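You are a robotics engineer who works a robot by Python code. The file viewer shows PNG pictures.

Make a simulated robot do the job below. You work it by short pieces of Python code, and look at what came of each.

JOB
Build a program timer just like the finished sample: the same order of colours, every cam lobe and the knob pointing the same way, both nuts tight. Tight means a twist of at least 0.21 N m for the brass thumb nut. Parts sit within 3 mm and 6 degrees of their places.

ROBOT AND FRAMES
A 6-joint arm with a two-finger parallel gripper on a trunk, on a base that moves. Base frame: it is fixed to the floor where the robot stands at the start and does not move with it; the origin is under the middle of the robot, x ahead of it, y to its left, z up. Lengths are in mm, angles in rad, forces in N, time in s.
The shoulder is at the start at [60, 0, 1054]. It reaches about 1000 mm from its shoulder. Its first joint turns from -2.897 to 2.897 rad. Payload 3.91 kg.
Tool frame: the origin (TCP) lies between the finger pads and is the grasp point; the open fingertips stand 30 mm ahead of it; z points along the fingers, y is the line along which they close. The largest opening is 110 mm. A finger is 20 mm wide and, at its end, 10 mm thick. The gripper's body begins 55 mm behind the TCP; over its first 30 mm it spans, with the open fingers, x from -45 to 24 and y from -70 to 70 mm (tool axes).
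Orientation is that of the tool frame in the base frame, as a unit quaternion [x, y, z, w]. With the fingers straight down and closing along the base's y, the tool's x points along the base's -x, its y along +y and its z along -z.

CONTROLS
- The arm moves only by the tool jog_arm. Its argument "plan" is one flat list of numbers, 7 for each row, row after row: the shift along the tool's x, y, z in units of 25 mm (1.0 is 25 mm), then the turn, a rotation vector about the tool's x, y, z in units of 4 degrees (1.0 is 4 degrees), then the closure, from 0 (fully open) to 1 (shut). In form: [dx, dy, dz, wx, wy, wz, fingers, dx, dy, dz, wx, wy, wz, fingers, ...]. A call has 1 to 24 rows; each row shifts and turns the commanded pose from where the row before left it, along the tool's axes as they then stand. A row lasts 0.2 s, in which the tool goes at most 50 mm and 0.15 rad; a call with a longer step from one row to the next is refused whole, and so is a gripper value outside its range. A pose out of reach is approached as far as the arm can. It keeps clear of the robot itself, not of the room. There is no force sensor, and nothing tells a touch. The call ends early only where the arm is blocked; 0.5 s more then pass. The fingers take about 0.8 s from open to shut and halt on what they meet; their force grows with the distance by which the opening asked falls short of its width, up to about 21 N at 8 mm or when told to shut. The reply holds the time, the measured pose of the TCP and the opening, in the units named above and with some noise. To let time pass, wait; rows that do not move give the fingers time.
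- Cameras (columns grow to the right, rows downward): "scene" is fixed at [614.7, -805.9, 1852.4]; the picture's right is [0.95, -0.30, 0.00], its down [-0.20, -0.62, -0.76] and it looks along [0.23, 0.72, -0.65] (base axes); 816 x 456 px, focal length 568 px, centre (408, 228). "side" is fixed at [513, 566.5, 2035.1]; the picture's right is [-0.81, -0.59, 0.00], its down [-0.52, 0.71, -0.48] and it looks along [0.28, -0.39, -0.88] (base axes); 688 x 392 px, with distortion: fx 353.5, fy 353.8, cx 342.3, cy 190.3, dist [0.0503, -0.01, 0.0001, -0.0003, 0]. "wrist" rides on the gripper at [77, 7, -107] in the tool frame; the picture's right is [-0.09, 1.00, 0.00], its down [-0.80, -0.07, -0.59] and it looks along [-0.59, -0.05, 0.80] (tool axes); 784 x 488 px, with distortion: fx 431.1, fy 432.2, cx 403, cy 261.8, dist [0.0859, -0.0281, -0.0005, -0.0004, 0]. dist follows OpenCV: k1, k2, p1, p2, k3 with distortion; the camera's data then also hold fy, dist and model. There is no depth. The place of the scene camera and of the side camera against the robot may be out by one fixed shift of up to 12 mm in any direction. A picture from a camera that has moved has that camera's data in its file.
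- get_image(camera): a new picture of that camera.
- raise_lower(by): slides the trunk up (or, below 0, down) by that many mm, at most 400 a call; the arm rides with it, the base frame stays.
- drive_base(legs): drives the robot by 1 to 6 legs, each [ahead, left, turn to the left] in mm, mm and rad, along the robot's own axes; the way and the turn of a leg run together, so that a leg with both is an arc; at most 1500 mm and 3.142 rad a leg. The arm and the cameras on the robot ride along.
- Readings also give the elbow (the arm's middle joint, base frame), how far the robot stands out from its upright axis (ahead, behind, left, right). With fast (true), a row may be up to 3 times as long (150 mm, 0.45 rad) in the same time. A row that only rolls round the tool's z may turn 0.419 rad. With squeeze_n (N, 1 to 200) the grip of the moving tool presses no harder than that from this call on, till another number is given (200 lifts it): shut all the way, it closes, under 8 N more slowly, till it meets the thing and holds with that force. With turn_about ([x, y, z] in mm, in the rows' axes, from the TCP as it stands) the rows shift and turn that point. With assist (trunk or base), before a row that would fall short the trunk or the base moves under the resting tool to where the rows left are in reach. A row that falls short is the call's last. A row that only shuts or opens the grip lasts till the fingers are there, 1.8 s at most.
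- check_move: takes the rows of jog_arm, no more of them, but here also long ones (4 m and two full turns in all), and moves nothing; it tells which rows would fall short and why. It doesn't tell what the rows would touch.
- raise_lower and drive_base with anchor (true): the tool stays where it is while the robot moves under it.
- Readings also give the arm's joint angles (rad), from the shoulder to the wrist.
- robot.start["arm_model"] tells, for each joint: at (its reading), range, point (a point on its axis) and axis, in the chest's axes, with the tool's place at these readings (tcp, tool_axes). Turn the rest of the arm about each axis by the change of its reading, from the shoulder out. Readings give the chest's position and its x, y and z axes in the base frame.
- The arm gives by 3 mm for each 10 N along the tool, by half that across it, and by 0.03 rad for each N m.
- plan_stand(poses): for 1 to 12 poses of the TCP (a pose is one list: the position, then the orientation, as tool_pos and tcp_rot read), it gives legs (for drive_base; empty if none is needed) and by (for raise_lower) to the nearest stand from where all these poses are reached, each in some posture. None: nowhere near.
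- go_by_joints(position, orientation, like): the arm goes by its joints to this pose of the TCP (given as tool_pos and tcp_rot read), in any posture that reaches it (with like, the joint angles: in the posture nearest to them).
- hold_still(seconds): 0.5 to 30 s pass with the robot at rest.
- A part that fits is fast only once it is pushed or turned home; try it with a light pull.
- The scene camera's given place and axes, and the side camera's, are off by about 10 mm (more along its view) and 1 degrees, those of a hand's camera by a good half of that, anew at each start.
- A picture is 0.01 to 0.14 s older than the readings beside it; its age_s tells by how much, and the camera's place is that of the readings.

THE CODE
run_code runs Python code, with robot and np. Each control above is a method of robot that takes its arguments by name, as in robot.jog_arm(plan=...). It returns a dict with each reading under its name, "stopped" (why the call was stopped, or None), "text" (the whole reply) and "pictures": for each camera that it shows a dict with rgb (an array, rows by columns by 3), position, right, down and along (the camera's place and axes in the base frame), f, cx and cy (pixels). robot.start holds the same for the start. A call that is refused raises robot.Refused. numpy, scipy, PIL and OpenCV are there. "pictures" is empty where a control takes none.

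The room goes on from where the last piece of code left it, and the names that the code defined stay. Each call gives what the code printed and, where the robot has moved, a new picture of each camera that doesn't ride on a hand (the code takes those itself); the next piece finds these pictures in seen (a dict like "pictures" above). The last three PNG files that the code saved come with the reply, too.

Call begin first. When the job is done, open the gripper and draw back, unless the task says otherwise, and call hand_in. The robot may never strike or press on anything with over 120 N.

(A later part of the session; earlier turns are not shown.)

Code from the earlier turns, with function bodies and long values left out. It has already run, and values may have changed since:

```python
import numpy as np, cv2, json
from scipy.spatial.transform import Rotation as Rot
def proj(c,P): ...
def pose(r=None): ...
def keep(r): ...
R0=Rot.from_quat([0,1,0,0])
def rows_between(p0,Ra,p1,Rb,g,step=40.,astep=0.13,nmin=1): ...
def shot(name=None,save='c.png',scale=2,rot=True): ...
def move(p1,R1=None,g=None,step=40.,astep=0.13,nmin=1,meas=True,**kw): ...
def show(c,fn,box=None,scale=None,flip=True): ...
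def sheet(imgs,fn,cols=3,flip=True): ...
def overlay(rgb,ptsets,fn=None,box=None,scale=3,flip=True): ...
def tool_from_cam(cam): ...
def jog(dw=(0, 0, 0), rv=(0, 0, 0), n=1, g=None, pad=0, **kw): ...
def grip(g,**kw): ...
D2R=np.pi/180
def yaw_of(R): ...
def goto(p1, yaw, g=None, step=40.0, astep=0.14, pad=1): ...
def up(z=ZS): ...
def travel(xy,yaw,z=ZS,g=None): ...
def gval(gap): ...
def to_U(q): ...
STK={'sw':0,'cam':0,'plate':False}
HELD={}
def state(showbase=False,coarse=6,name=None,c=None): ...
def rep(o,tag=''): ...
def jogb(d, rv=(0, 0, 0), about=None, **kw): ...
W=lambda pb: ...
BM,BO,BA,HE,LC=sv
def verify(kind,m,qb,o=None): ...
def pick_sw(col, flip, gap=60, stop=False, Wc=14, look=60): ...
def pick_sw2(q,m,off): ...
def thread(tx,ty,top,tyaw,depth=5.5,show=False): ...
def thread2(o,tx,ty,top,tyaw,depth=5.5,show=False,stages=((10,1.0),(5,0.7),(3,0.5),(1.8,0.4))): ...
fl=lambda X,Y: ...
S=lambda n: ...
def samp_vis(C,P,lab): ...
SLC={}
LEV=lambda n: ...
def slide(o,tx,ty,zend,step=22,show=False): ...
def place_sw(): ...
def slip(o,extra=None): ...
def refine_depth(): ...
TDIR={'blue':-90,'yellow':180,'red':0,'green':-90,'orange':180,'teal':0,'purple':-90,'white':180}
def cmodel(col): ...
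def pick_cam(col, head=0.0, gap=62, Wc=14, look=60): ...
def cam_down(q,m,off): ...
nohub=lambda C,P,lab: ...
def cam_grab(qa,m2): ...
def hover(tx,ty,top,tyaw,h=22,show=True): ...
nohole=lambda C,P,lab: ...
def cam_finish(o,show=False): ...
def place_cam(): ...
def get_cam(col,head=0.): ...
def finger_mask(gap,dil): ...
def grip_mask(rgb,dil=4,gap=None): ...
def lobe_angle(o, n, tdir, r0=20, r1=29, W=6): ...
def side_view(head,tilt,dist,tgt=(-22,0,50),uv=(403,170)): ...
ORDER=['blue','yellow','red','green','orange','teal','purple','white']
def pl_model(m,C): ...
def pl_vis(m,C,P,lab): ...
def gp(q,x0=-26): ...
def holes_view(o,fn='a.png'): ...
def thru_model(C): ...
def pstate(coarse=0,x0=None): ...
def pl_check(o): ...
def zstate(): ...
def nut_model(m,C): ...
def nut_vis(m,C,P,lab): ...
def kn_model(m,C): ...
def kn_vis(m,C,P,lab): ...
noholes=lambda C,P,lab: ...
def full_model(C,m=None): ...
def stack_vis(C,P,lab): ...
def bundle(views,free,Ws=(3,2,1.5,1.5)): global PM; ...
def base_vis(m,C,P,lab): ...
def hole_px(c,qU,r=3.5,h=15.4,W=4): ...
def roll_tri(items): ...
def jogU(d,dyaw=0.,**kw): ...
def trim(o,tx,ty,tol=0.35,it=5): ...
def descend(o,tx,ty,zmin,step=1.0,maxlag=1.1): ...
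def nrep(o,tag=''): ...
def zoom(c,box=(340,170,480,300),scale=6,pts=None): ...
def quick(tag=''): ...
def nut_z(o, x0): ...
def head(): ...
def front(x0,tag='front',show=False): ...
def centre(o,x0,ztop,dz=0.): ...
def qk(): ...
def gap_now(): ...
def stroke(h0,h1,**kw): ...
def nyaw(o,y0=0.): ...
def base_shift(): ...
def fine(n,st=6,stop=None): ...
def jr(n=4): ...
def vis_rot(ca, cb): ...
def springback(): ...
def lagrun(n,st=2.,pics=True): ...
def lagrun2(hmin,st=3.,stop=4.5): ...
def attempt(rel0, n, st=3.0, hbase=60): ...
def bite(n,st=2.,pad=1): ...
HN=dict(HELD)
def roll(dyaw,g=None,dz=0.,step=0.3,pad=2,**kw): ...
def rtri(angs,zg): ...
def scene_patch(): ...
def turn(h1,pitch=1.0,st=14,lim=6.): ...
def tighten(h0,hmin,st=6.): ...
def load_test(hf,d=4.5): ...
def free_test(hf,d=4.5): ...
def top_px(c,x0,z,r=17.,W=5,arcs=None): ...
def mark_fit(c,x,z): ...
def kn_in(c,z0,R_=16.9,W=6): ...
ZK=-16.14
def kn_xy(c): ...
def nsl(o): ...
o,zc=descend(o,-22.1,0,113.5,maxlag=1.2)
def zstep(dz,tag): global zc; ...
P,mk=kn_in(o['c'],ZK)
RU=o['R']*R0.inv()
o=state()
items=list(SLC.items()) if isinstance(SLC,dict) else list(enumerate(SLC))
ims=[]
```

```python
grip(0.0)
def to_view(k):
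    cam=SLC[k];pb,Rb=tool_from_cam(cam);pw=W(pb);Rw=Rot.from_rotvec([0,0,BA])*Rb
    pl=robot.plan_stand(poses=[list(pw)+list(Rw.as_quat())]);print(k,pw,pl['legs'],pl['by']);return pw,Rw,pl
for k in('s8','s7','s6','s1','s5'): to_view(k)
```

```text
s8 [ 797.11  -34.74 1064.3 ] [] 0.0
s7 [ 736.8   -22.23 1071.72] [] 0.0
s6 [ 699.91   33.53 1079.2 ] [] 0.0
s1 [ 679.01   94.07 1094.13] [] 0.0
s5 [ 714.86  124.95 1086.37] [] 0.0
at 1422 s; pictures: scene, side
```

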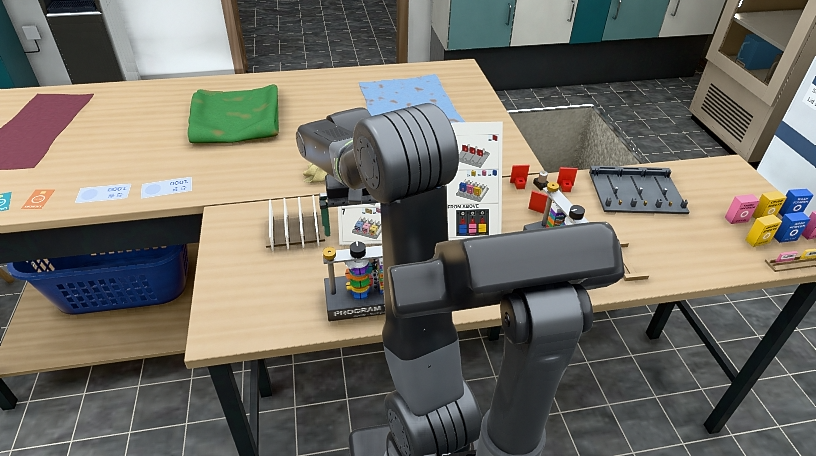

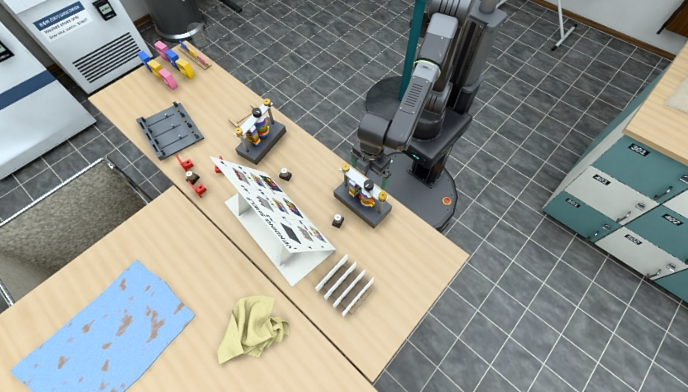

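```python
FV={}
def take(k):
    pw,Rw,pl=to_view(k);up(1110);p0,R0_=pose()
    pm=np.r_[pw[:2],max(1110,pw[2])]
    rows=rows_between(p0,R0_,pm,Rw,0.0) if False else None
    move(pm,Rw,step=30,astep=0.1);move(pw,Rw,step=20);keep(robot.hold_still(seconds=0.6))
    c=shot(save=None);o=state(c=c);FV[k]=o;print(k,'cam',o['cam']['position'],'vs',SLC[k]['position'],o['inf']['n'],o['inf']['mad'])
def pair(k,fn):
    a=SLC[k];b=FV[k]['cam'];ims=[]
    for cam in(a,b):
        u,v=proj(cam,np.array([0,0,60.]))[0];u=int(np.clip(u,190,784-190));v=int(np.clip(v,150,488-150))
        ims.append(overlay(cam['rgb'],[],box=(u-190,v-150,u+190,v+150),scale=2.4))
    sheet(ims,fn,2,False)
take('s6');pair('s6','a.png')
take('s1');pair('s1','b.png')
```

```text
s6 [ 699.91   33.53 1079.2 ] [] 0.0
s6 cam [-215.84  -84.18  241.26] vs [-216.11  -82.03  244.13] 134 0.17283232187501343
s1 [ 679.01   94.07 1094.13] [] 0.0
s1 cam [-254.69   33.83  259.29] vs [-254.82   37.83  259.64] 123 0.12987972935639602
at 1431 s; pictures: scene, side, a.png, b.png
```

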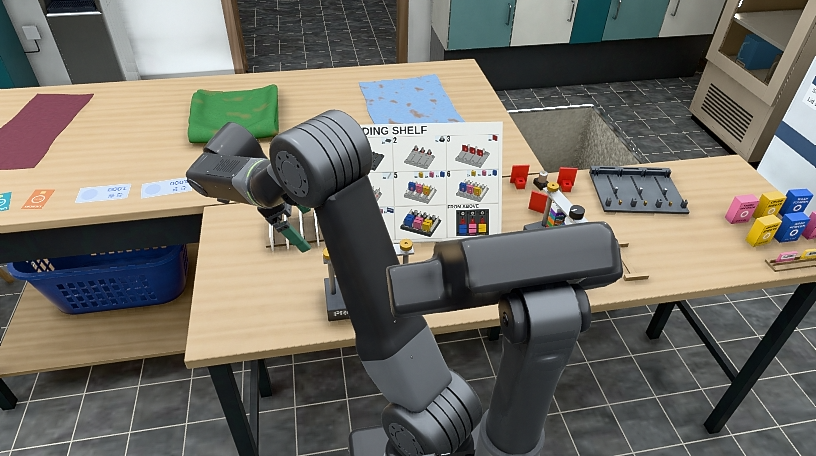

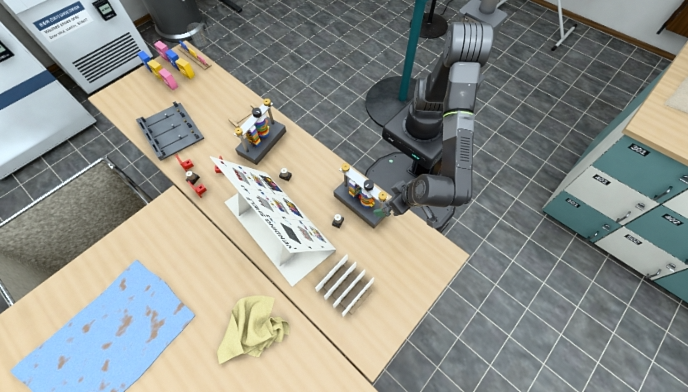

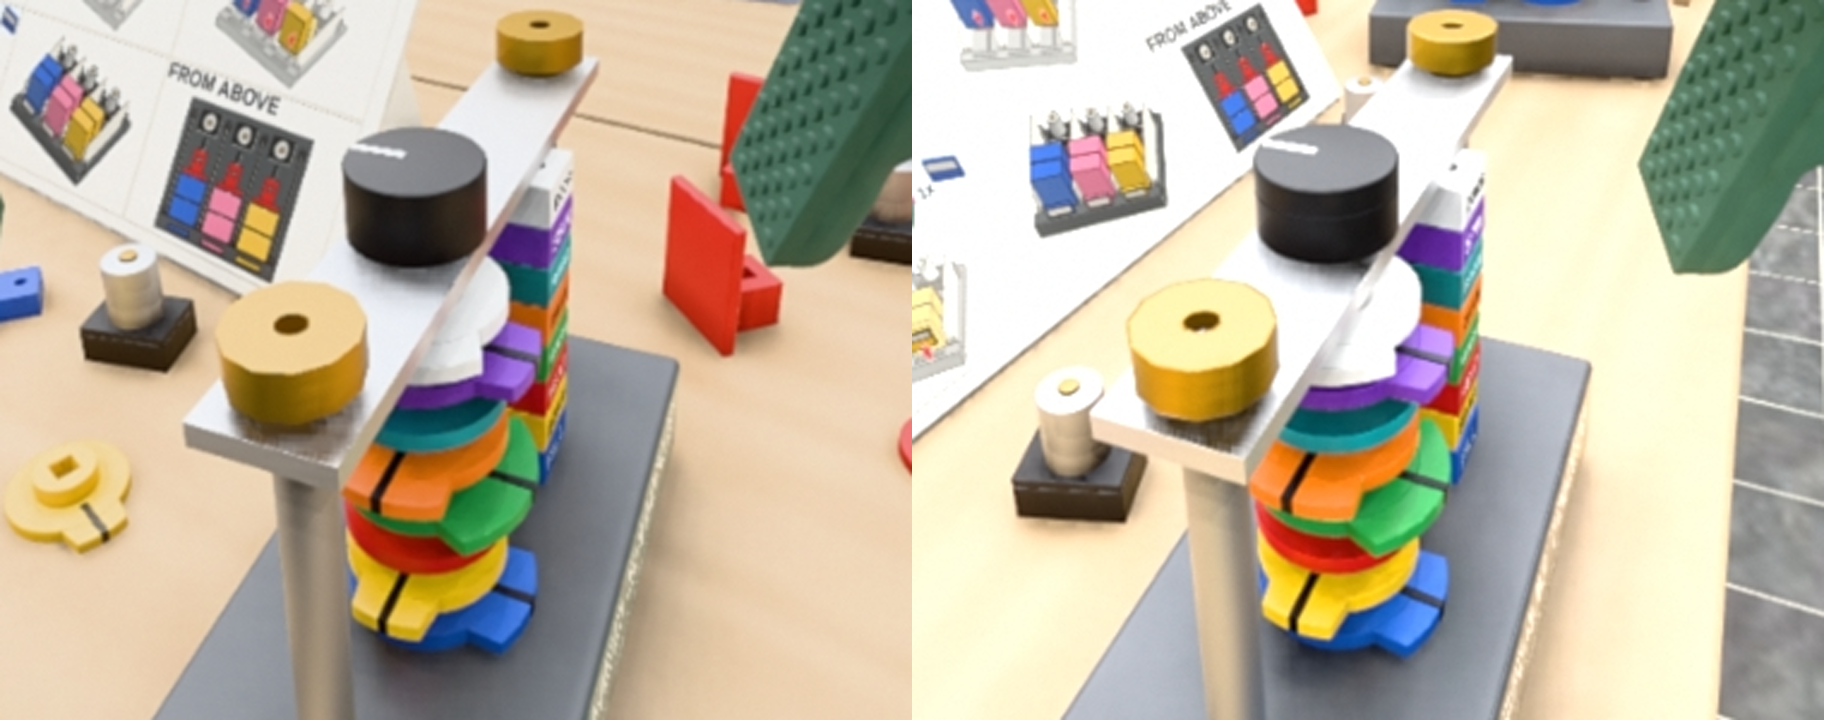

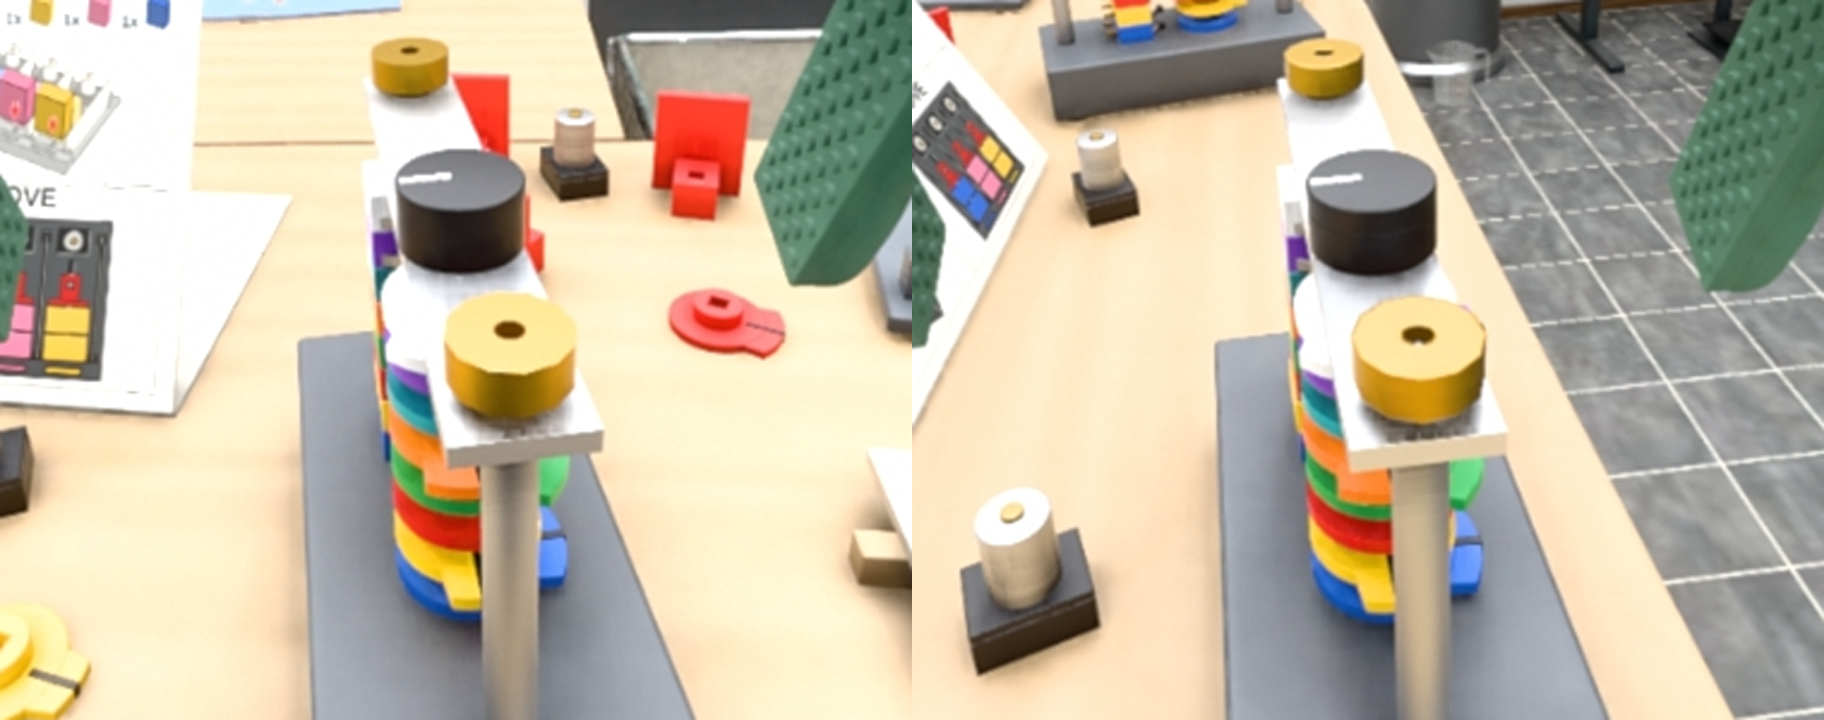

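```python
take('s7');pair('s7','a.png')
take('s8');pair('s8','b.png')
for k in('s6','s7','s8'):
    out=[]
    for n,col in enumerate(ORDER):
        try: out.append((col,np.round(lobe_angle(FV[k],n,TDIR[col]),1)))
        except Exception as e: out.append((col,str(e)[:20]))
    print(k,out)
```

```text
s7 [ 736.8   -22.23 1071.72] [] 0.0
s7 cam [-126.74 -186.58  230.44] vs [-127.43 -186.02  231.33] 166 0.19411359994872132
s8 [ 797.11  -34.74 1064.3 ] [] 0.0
s8 cam [  -0.77 -208.41  224.5 ] vs [  -2.06 -208.22  223.52] 182 0.17204073311999357
s6 [('blue', array([ -2.6, 118.9, 226.5])), ('yellow', array([ -0.9,  98.1, 246. ])), ('red', array([ 11.9, 106. , 137.2])), ('green', array([ -0.7, 105.3, 195.9])), ('orange', array([ -0.2,  88.2, 238.6])), ('teal', array([ 11.4, 230.8, 254.6])), ('purple', array([ -2.3, 149.5, 234.2])), ('white', array([ -9. , 206.8, 246.5]))]
s7 [('blue', array([ -3.1,  76.5, 196.9])), ('yellow', array([ -0.1,  94.2, 216.3])), ('red', array([ -4.5, 124.6, 140.3])), ('green', array([ -0.4,  51.5, 153. ])), ('orange', array([  0.5,  95.2, 203.4])), ('teal', array([ -2.4, 129.8, 139.8])), ('purple', array([ -0.7,  90.3, 203.5])), ('white', array([  3.1,  51.8, 110.2]))]
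s8 [('blue', array([ -3.5,  73.6, 190.7])), ('yellow', array([  0.4, 137.1, 173.3])), ('red', array([ -0.5,  89.5, 148.4])), ('green', array([ -0.2,  55.6, 150.2])), ('orange', array([  0.6, 119.1, 177.1])), ('teal', array([ -2.5,  69.7, 100.7])), ('purple', array([ -0.4,  91.4, 207.7])), ('white', array([  1.9,  41.2, 106.1]))]
at 1442 s; pictures: scene, side, a.png, b.png
```

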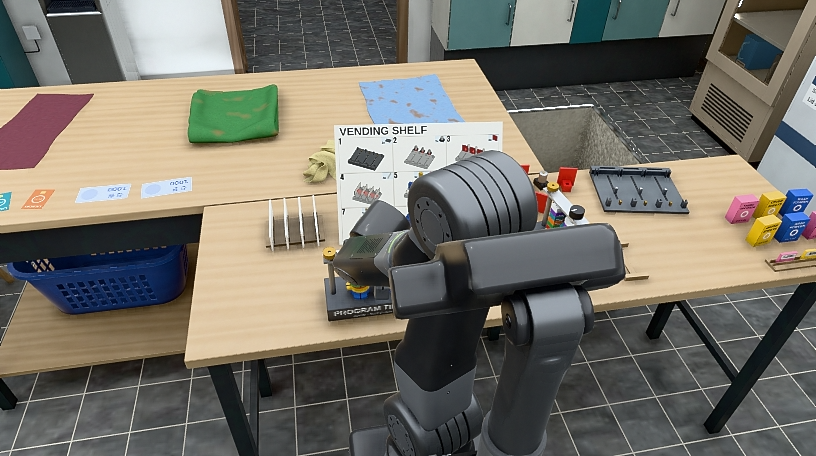

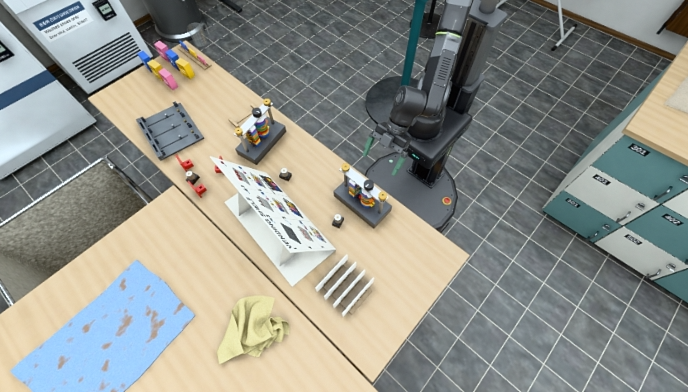

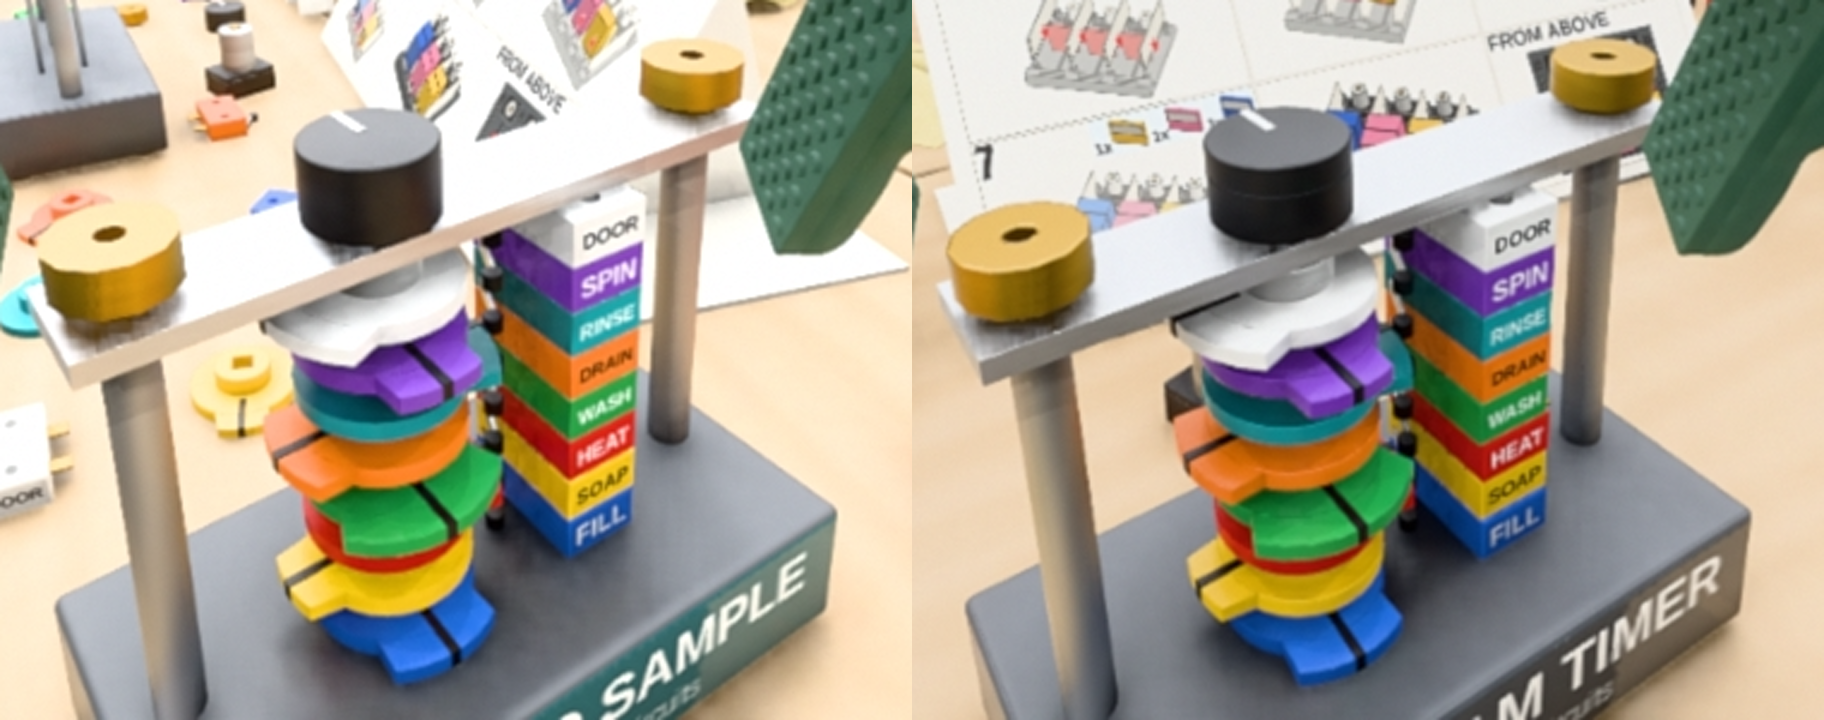

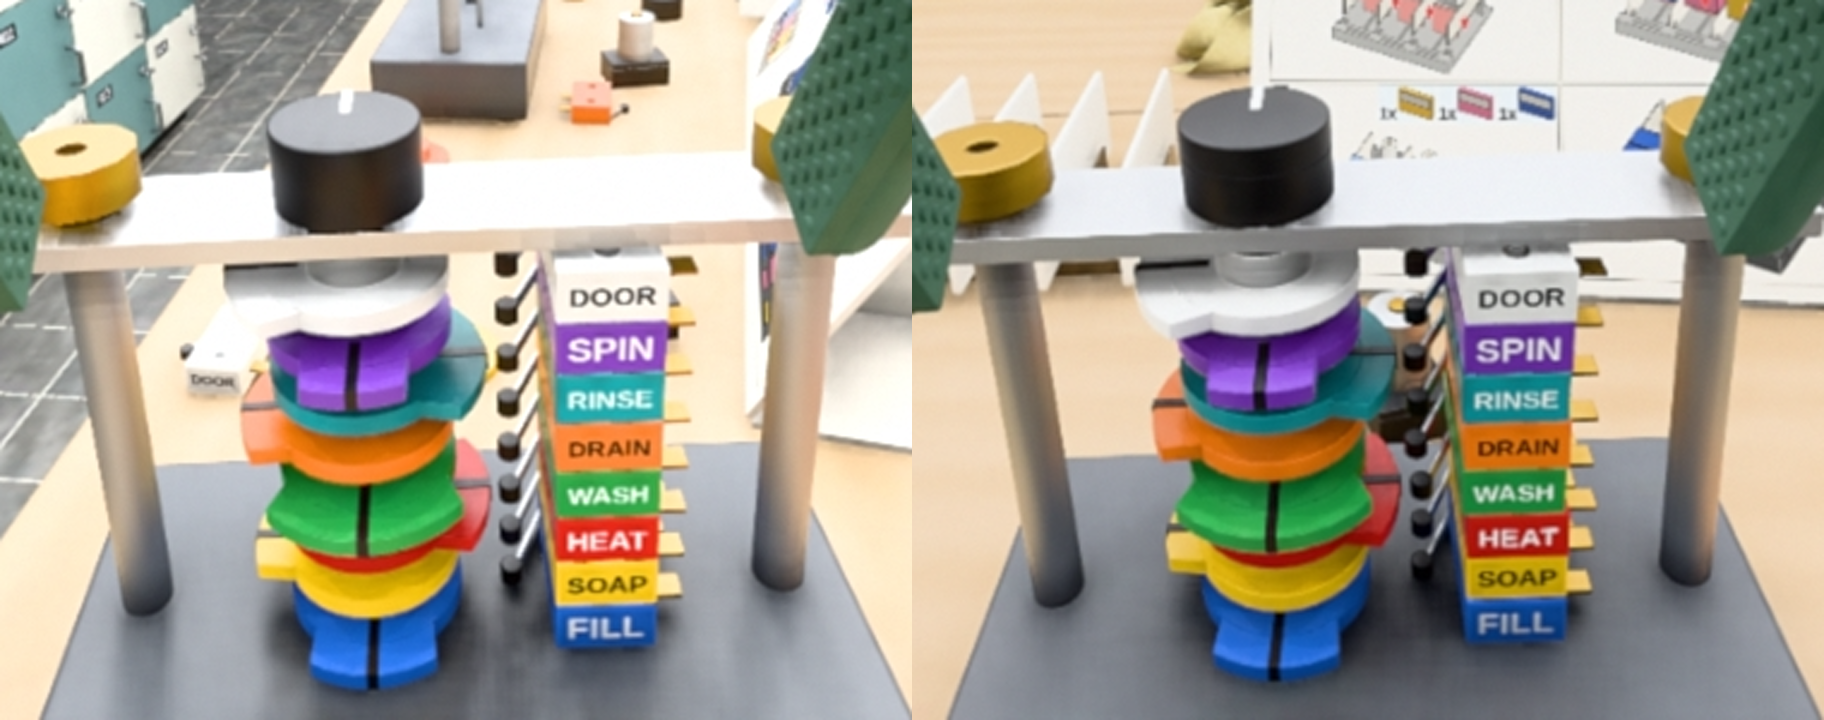

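```python
up(1110);p,R=pose();goto([p[0],p[1],1110],BA+np.pi/2,g=gval(44),step=25,astep=0.1)
travel(W([82,0,0])[:2],BA+np.pi/2,z=1110)
goto(W([82,0,185]),BA+np.pi/2,pad=3,step=25);o=state();rep(o);assert o['inf']['n']>100 and o['inf']['mad']<0.35
jogb([82-o['p'][0],-o['p'][1],165-o['p'][2]],n=2,pad=3);o=state();rep(o)
jogb([82-o['p'][0],-o['p'][1],146.5-o['p'][2]],n=3,pad=3)
HELD.clear();HELD.update(HN);STK['tops']=[(-82,14.5,129),(-22,17.2,134)]
SP0=scene_patch()
o,zt,ny=front(82);o=centre(o,82,zt,dz=-0.5);ny=nyaw(o)[0];h_=head()+ny-7.5
best=None
for cand in(h_,h_+15,h_+30):
    roll((cand-head())*D2R,pad=2);grip(gval(33));g=grip(1.0);print(cand,g);grip(gval(42))
    if best is None or g<best[0]: best=(g,cand)
    if g<25.7: break
hf=best[1]
for k in range(4): hf=load_test(hf);print(hf)
grip(gval(44));o,zt,ny=front(82)
```

```text
part [ 80.8    0.74 183.73] yaw 0.00 tilt 0.0 n 133 mad 0.19 sd [0.1  0.08 0.21] d [-0.18 -0.33 -0.26]
 part [ 82.2   -0.14 165.02] yaw 0.00 tilt 0.0 n 120 mad 0.24 sd [0.09 0.11 0.22] d [-0.07  0.18 -0.84]
front nut top [ 81.59   0.02 128.43] tcp [ 81.25  -0.1  146.25] tilt [-0.12  0.11] nut yaw 4.9 n 114 mad 0.19 dyaw 0.37 d [-0.35 -1.18 -0.23]
  centred tcp [ 81.9    0.3  146.71]
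87.34666504545626 25.2
  gap 25.4 25.6 rel 7.6 11.1 10.7  relax 7 spring-back 14 mrad  bs 0.03
85.91459717436251
  gap 25.4 25.5 rel 8.6 11.7 11.0  relax 7 spring-back 14 mrad  bs 0.03
83.83924545927462
  gap 25.5 25.7 rel 9.4 13.0 11.7  relax 5 spring-back 11 mrad  bs 0.02
81.69466843290743
  gap 25.3 26.2 rel 9.9 13.5 13.3  relax 5 spring-back 17 mrad  bs 0.01
80.51462235136447
front nut top [ 81.83   0.01 128.39] tcp [ 82.13   0.43 146.01] tilt [-0.06  0.26] nut yaw 1.3 n 107 mad 0.19 dyaw 0.46 d [-0.52 -0.49  0.41]
at 1482 s; pictures: scene, side
```

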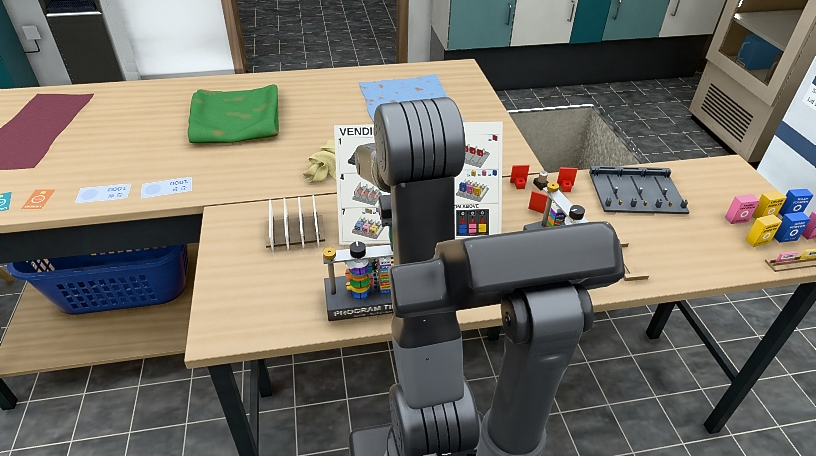

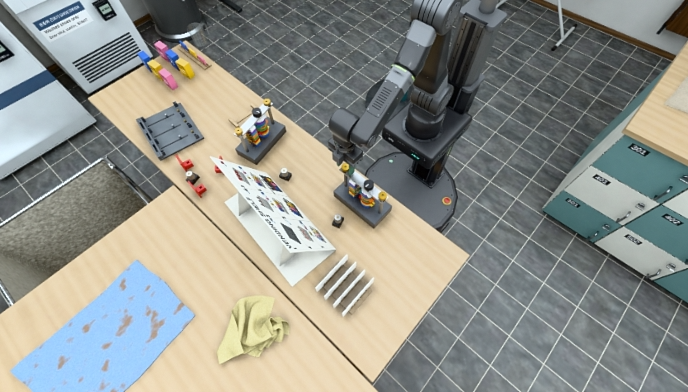

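```python
HELD.clear();STK['tops']=[(82,14.5,129),(-82,14.5,129),(-22,17.2,134)]
up(1130);grip(0.0)
goto(W([0,-50,250]),BA+np.pi/2,pad=3,step=25);c=shot(save=None);show(c,'a.png')
goto([560,-40,1190],BA+np.pi/2,pad=2,step=30)
print(keep(robot.hold_still(seconds=2))['text'])
```

```text
time_s: 1490.5
tool_pos: [560.4, -38.3, 1187.6]
tcp_rot: [-0.663, 0.749, 0.002, 0.0]
finger_gap: 109.5
joint angles: [-0.897, 0.255, 0.0, 1.424, 0.0, 1.459, 0.892]
elbow: [760.8, -338.5, 1484.6]
trunk travel left (down, up): [-469.0, 71.0]
robot x, y, heading: [794.9, -439.7, 1.445]
stands out: [419.0, 280.0, 372.0, 280.0]
chest position: [793.6, -440.6, 1053.5]
chest axes: [[0.1271, 0.9919, -0.0003], [-0.9919, 0.1271, -0.0008], [-0.0008, 0.0004, 1.0]]
at 1491 s; pictures: scene, side, a.png
```

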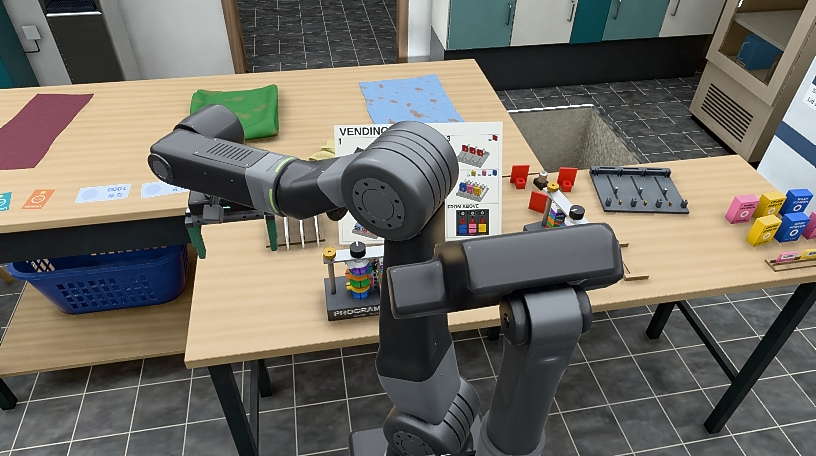

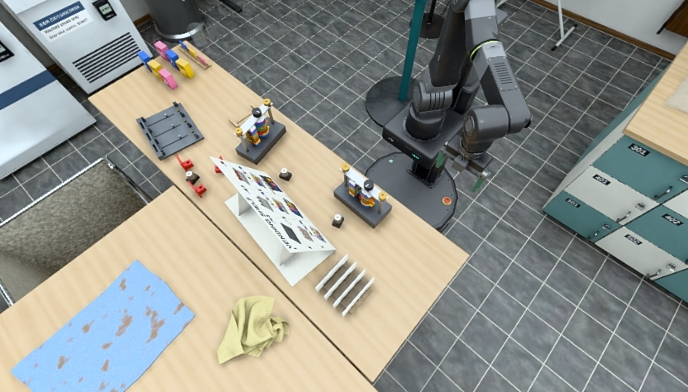

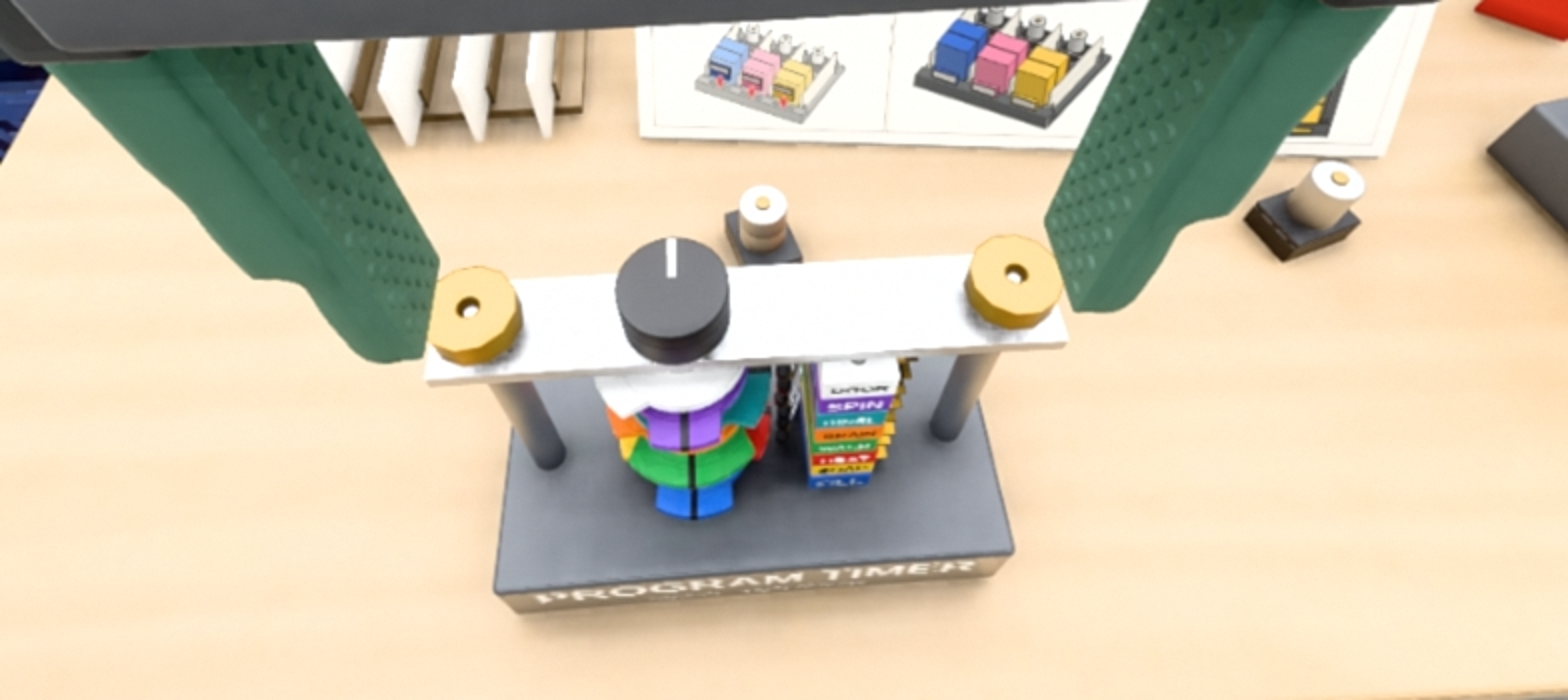

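Request:
hand_in()

```text
Handed in.
```

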